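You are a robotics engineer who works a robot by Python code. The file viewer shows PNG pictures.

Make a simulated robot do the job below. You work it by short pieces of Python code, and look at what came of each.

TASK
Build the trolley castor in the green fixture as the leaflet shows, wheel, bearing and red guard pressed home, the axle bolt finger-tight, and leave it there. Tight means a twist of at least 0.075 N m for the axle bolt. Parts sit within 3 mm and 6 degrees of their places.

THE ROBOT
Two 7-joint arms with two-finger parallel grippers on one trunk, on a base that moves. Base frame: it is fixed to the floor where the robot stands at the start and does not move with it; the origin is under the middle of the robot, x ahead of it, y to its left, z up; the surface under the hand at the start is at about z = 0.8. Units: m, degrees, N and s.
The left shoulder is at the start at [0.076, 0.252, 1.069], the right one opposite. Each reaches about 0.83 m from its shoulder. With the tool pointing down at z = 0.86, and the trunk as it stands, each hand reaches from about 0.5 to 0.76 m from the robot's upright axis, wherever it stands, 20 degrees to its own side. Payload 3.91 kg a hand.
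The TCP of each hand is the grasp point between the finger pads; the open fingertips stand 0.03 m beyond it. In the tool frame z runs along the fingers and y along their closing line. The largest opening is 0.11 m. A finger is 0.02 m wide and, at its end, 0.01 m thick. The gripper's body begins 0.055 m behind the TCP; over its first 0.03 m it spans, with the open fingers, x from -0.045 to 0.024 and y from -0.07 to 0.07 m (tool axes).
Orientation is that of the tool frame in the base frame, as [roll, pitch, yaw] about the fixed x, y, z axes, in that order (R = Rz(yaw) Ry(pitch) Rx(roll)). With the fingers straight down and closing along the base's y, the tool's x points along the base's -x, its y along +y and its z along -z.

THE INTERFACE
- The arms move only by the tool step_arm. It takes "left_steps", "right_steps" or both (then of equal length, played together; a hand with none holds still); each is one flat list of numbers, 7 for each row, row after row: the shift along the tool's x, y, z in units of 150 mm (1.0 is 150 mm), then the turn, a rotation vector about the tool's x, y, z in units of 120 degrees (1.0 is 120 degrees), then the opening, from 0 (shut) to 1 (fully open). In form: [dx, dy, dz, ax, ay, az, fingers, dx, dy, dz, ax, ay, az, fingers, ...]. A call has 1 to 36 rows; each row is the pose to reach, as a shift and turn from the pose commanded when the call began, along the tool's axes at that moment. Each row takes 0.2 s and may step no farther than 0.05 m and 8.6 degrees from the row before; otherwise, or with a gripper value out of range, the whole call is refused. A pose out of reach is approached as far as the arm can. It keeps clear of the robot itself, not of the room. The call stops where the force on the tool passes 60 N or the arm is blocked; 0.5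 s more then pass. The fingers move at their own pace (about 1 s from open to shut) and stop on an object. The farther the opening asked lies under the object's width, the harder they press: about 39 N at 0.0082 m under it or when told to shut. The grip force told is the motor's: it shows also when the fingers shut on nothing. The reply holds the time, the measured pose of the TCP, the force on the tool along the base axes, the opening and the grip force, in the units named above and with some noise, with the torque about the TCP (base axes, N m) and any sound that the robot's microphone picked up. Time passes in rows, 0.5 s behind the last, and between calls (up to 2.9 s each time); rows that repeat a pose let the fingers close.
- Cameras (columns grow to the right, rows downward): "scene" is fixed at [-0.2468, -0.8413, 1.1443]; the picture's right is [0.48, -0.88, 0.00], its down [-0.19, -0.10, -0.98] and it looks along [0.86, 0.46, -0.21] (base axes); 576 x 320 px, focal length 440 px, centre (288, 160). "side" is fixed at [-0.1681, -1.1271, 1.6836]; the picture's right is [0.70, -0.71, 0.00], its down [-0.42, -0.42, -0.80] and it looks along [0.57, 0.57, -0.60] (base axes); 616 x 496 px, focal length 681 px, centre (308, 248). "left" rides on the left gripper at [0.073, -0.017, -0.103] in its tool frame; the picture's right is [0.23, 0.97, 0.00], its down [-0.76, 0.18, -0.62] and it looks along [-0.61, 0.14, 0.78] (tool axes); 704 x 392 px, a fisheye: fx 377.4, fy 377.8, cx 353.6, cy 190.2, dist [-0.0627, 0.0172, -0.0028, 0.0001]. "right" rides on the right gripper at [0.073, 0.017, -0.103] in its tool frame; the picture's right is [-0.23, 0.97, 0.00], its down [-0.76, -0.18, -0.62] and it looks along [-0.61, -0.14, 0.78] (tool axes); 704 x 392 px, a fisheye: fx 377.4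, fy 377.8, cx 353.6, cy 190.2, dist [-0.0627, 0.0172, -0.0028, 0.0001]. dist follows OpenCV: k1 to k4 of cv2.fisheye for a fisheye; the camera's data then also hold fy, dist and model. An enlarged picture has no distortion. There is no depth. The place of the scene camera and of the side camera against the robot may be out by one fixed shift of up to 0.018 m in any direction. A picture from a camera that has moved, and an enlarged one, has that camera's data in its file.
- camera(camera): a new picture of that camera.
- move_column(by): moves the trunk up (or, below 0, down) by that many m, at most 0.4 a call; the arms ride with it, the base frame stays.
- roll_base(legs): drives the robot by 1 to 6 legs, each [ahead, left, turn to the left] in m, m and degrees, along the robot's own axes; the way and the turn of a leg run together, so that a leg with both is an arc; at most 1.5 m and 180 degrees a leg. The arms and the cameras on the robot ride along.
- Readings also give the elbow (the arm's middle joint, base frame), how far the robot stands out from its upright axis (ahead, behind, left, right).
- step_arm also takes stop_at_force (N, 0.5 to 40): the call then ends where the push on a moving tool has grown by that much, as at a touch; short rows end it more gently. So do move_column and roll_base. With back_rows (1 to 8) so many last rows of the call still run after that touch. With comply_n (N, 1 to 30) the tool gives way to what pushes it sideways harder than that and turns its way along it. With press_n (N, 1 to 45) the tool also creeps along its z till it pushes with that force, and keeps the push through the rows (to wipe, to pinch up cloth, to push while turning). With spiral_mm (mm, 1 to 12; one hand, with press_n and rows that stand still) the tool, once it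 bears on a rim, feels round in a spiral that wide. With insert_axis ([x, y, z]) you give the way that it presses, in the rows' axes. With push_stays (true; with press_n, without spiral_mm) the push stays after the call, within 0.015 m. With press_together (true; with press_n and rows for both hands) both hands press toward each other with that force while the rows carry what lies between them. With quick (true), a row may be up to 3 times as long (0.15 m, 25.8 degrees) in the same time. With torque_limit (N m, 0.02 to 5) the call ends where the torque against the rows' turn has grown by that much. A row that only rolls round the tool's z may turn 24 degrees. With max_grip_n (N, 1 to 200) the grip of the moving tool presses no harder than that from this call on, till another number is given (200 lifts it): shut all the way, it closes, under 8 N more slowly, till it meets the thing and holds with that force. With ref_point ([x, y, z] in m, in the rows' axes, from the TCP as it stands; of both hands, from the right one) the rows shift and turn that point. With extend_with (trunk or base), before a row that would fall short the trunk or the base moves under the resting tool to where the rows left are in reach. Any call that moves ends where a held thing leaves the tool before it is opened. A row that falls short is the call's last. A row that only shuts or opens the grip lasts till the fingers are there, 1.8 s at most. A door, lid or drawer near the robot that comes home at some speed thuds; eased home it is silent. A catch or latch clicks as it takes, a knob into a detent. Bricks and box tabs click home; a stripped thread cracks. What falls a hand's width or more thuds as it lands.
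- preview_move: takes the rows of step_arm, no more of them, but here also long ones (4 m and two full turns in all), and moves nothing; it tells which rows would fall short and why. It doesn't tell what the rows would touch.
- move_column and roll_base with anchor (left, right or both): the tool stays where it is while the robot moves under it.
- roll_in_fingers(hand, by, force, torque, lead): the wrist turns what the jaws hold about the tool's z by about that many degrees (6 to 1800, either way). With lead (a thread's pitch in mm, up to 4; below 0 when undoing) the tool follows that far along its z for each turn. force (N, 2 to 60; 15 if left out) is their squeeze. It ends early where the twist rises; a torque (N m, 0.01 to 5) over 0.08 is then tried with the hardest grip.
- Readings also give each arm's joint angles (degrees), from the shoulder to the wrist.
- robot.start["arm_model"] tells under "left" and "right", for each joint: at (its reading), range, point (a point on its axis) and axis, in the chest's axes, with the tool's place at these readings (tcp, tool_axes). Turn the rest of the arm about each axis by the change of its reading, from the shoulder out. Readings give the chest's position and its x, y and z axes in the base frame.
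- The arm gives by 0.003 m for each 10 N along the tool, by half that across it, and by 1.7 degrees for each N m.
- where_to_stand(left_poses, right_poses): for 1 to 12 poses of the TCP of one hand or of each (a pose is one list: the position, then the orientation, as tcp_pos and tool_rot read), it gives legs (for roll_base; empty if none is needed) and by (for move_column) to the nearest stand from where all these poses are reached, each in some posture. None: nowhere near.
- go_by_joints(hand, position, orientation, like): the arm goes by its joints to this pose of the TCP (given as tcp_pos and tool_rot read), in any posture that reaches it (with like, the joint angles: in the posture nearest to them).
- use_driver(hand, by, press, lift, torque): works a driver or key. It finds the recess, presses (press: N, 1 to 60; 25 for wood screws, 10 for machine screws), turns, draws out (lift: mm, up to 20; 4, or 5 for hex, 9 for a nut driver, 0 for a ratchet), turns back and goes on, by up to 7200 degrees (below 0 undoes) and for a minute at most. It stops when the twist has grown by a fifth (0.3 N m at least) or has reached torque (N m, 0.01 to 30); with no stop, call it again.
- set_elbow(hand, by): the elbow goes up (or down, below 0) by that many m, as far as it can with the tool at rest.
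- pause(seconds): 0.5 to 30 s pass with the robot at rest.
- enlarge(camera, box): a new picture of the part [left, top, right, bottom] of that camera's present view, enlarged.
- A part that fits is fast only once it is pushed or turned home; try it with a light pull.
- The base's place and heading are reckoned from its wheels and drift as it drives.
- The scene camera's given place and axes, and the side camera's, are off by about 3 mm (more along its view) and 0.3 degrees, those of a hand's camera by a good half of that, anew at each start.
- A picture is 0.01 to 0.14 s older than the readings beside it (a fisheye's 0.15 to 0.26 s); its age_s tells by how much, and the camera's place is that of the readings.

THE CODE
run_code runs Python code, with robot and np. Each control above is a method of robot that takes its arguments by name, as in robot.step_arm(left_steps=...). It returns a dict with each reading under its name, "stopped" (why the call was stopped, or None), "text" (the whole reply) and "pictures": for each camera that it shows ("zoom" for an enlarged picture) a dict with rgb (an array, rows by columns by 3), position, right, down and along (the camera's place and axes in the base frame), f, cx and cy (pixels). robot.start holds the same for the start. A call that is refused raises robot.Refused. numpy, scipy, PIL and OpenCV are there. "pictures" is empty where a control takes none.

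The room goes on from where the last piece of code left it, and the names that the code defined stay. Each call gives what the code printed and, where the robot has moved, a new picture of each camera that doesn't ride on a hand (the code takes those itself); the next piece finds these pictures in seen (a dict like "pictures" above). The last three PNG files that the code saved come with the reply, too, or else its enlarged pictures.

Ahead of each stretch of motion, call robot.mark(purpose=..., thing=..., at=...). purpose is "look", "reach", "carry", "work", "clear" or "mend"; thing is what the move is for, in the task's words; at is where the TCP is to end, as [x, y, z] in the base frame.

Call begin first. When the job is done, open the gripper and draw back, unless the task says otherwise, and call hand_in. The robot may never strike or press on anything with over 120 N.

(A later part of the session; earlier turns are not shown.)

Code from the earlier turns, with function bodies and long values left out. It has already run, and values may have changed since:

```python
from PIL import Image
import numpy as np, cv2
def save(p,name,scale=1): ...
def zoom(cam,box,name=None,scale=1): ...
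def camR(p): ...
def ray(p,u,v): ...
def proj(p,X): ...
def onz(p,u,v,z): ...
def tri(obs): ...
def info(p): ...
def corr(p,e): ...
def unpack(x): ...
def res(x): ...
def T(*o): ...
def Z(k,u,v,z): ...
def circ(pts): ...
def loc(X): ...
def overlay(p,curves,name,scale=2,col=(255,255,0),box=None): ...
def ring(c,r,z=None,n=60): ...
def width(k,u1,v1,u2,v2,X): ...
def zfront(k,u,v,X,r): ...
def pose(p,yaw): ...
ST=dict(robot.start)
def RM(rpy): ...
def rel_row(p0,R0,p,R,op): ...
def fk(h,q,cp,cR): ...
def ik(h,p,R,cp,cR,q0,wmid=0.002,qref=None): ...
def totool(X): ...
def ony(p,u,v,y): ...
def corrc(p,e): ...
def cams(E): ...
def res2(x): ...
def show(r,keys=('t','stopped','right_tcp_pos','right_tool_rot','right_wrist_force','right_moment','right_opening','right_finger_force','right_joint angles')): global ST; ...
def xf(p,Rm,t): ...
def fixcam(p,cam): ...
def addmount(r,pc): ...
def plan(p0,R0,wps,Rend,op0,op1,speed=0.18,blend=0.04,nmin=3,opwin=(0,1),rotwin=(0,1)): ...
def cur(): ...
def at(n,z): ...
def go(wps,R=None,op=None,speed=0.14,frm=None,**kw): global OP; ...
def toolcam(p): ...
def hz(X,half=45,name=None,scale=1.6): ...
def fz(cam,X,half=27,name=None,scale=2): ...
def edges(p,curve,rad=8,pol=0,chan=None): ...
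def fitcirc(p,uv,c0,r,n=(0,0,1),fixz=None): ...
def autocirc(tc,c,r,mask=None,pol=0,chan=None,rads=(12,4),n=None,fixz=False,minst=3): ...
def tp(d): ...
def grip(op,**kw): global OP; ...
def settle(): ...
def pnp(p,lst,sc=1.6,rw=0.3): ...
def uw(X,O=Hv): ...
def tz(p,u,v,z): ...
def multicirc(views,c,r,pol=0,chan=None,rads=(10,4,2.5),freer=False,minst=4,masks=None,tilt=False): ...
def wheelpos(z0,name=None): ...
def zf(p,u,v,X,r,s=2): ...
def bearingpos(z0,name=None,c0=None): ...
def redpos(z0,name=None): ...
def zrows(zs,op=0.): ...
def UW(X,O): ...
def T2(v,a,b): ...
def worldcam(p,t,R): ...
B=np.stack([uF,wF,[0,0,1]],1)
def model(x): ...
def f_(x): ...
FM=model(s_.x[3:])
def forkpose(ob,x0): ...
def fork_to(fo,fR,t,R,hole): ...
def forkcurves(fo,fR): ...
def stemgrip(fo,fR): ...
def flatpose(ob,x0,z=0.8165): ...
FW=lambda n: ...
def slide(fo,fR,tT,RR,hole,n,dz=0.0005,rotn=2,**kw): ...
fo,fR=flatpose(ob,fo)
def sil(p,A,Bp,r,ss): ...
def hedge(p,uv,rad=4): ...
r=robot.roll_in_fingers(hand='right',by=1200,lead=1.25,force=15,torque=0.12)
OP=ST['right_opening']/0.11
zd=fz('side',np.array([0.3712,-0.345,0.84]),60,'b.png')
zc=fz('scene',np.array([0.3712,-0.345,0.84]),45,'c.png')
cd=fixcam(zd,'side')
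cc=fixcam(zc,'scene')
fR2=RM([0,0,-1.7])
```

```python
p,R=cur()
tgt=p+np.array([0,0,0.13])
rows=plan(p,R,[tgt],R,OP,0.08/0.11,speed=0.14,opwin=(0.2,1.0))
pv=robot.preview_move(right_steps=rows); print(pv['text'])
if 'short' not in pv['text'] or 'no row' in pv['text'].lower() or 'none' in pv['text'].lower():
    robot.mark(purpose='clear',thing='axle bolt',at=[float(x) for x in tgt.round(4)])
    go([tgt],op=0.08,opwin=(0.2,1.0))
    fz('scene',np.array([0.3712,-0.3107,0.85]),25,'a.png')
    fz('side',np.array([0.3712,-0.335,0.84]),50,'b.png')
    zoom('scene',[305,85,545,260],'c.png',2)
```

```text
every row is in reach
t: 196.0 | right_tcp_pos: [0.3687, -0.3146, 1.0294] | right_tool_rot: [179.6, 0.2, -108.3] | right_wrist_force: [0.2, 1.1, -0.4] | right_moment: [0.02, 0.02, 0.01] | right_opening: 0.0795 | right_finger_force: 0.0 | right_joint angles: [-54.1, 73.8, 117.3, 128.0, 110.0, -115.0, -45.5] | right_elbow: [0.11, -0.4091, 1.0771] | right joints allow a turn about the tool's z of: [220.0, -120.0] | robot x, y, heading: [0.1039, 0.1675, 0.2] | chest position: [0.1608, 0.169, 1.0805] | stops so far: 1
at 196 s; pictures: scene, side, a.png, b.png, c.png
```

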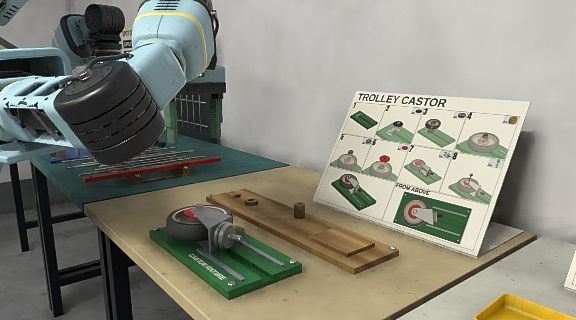

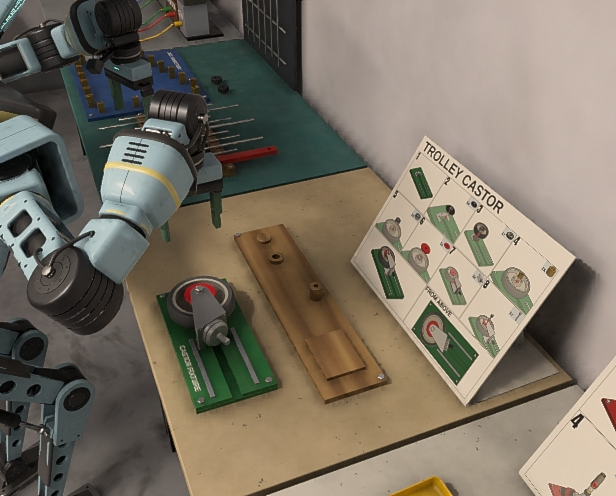

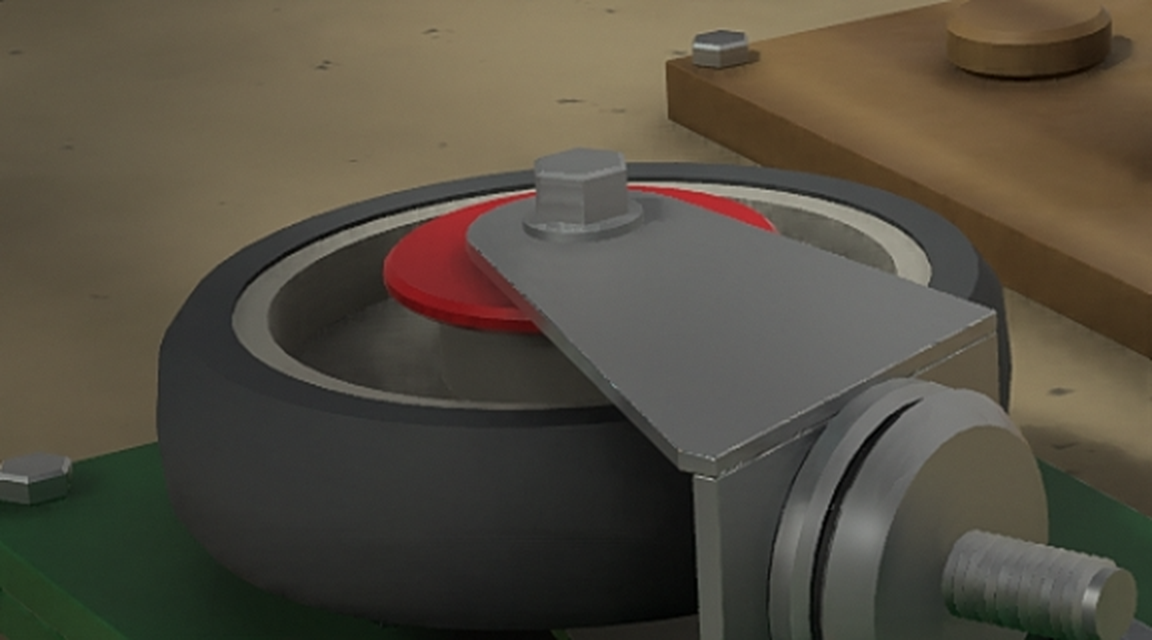

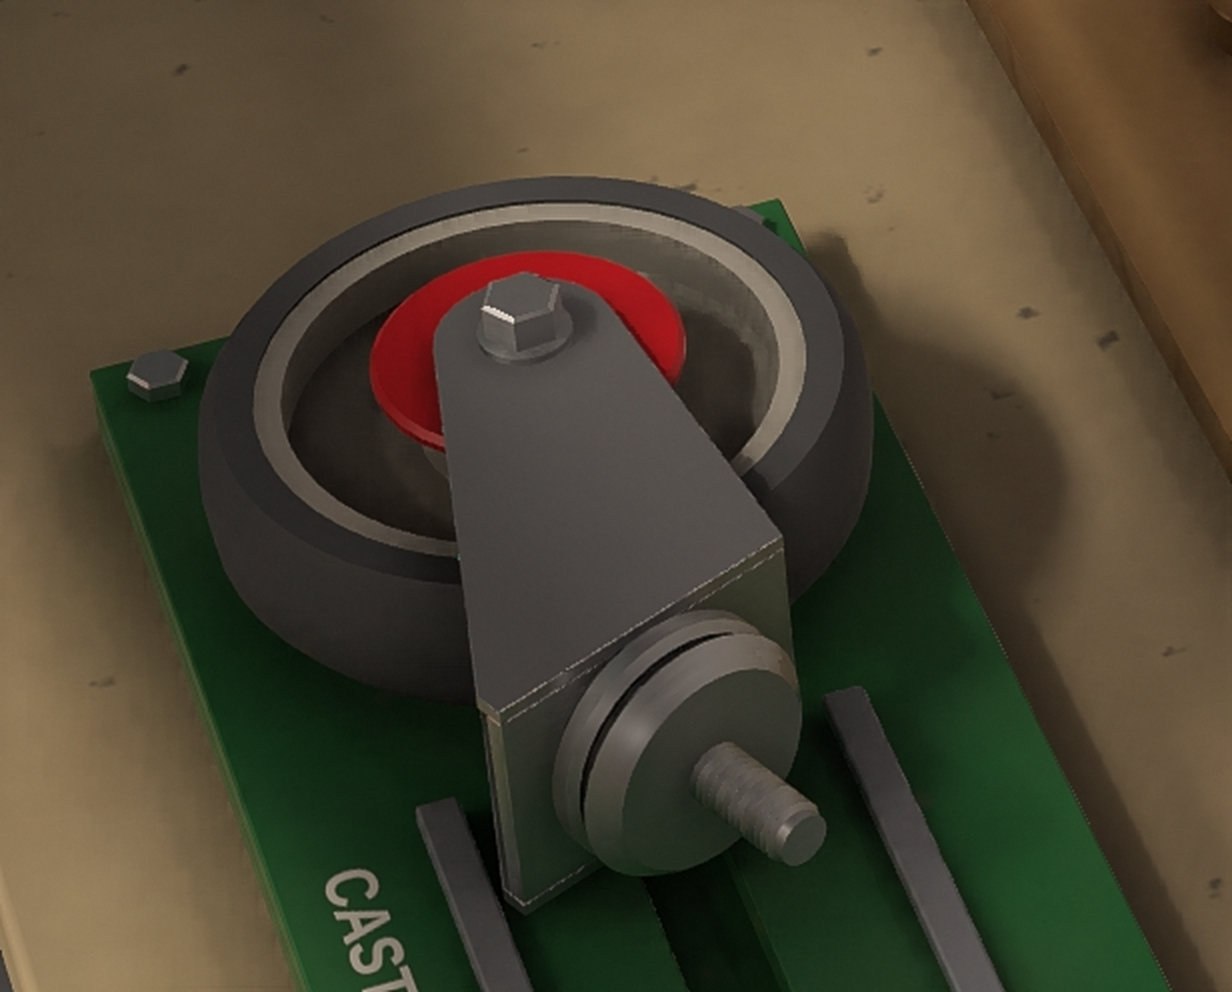

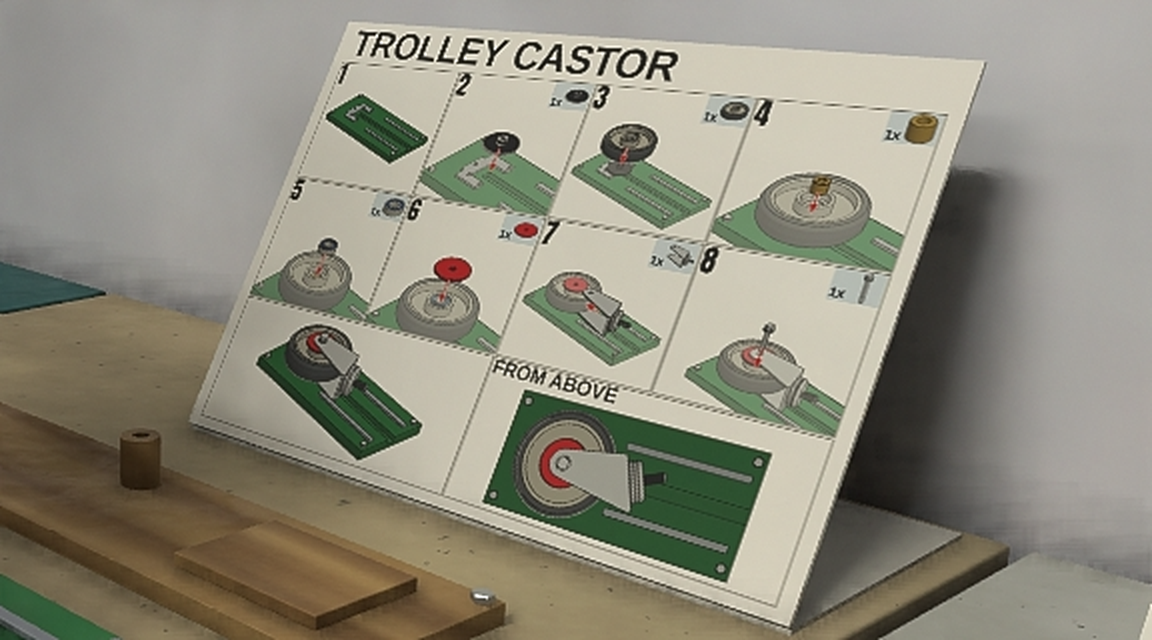

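```python
s0=robot.start['pictures']['side']['rgb']; s1=robot.camera(camera='side')['pictures']['side']['rgb']
Image.fromarray(np.hstack([s0,s1])).save('a.png')
h=robot.camera(camera='right')['pictures']['right']; save(h,'b.png',2)
z=fz('scene',np.array([0.3712,-0.3107,0.868]),12,'c.png')
```

```text
at 196 s; pictures: a.png, b.png, c.png
```

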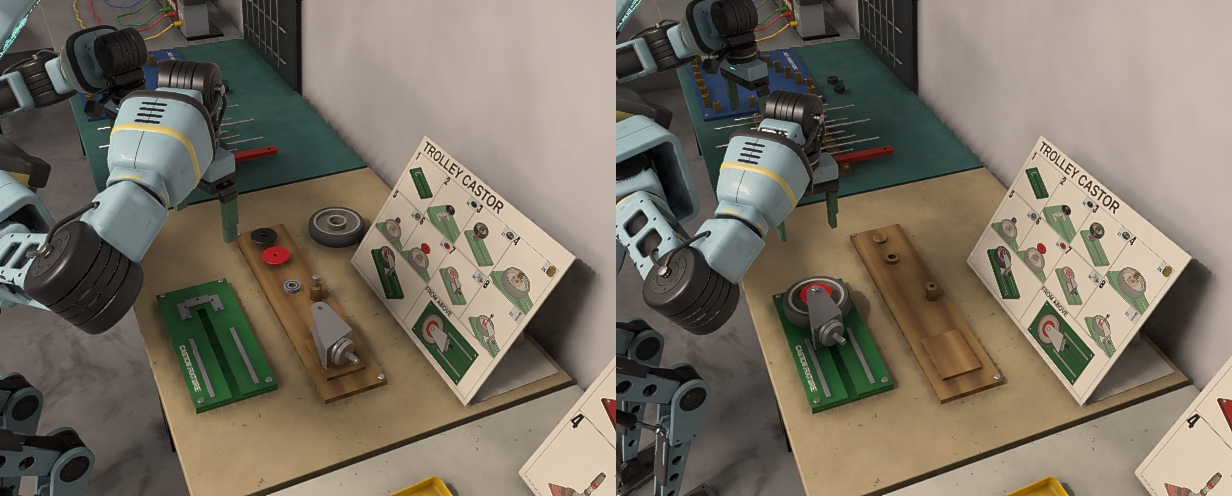

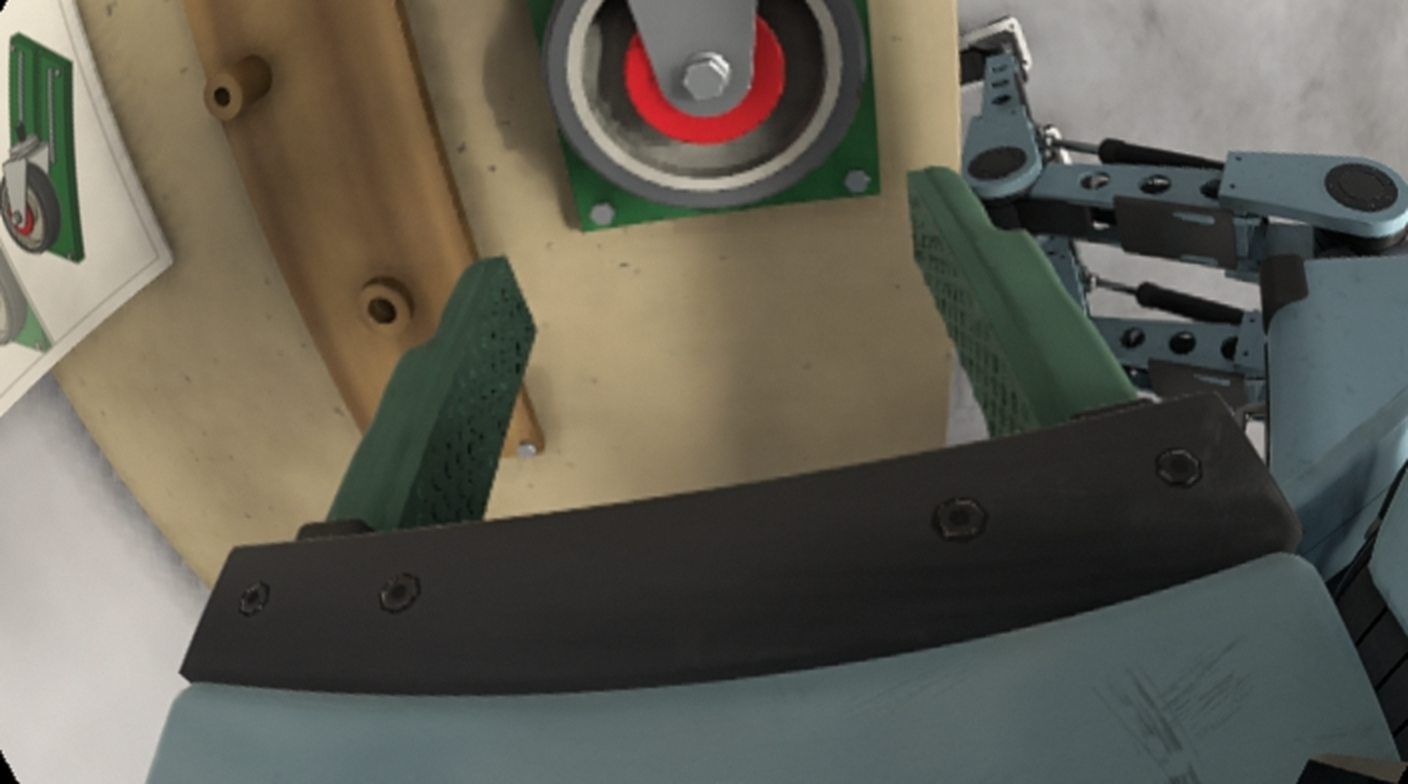

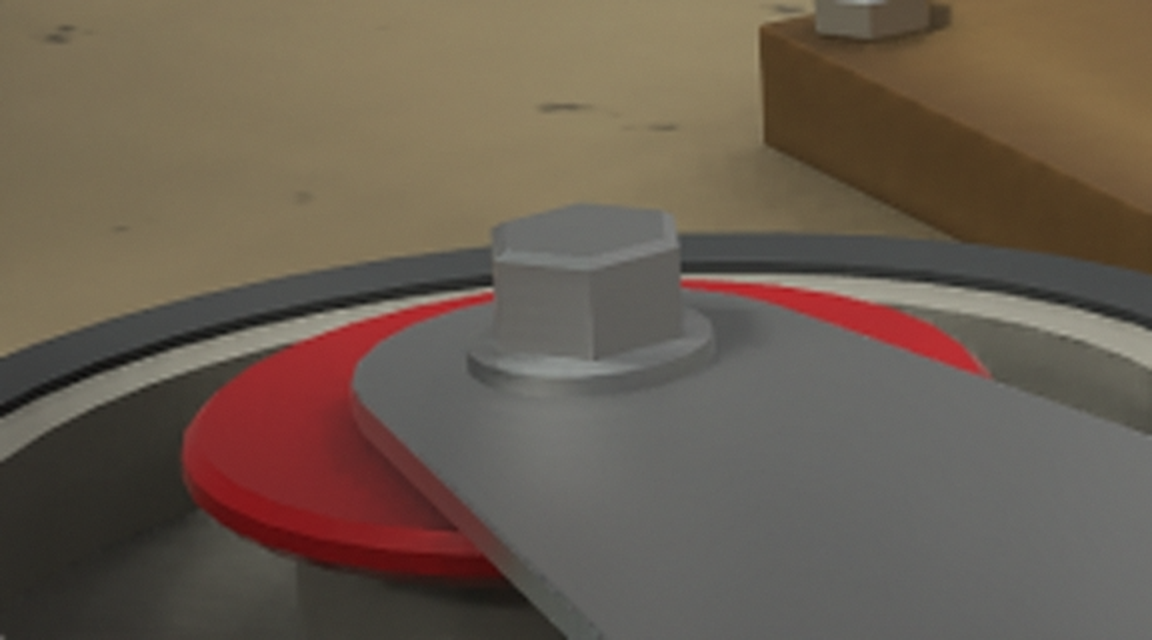

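Request:
hand_in()

```text
Handed in.
```

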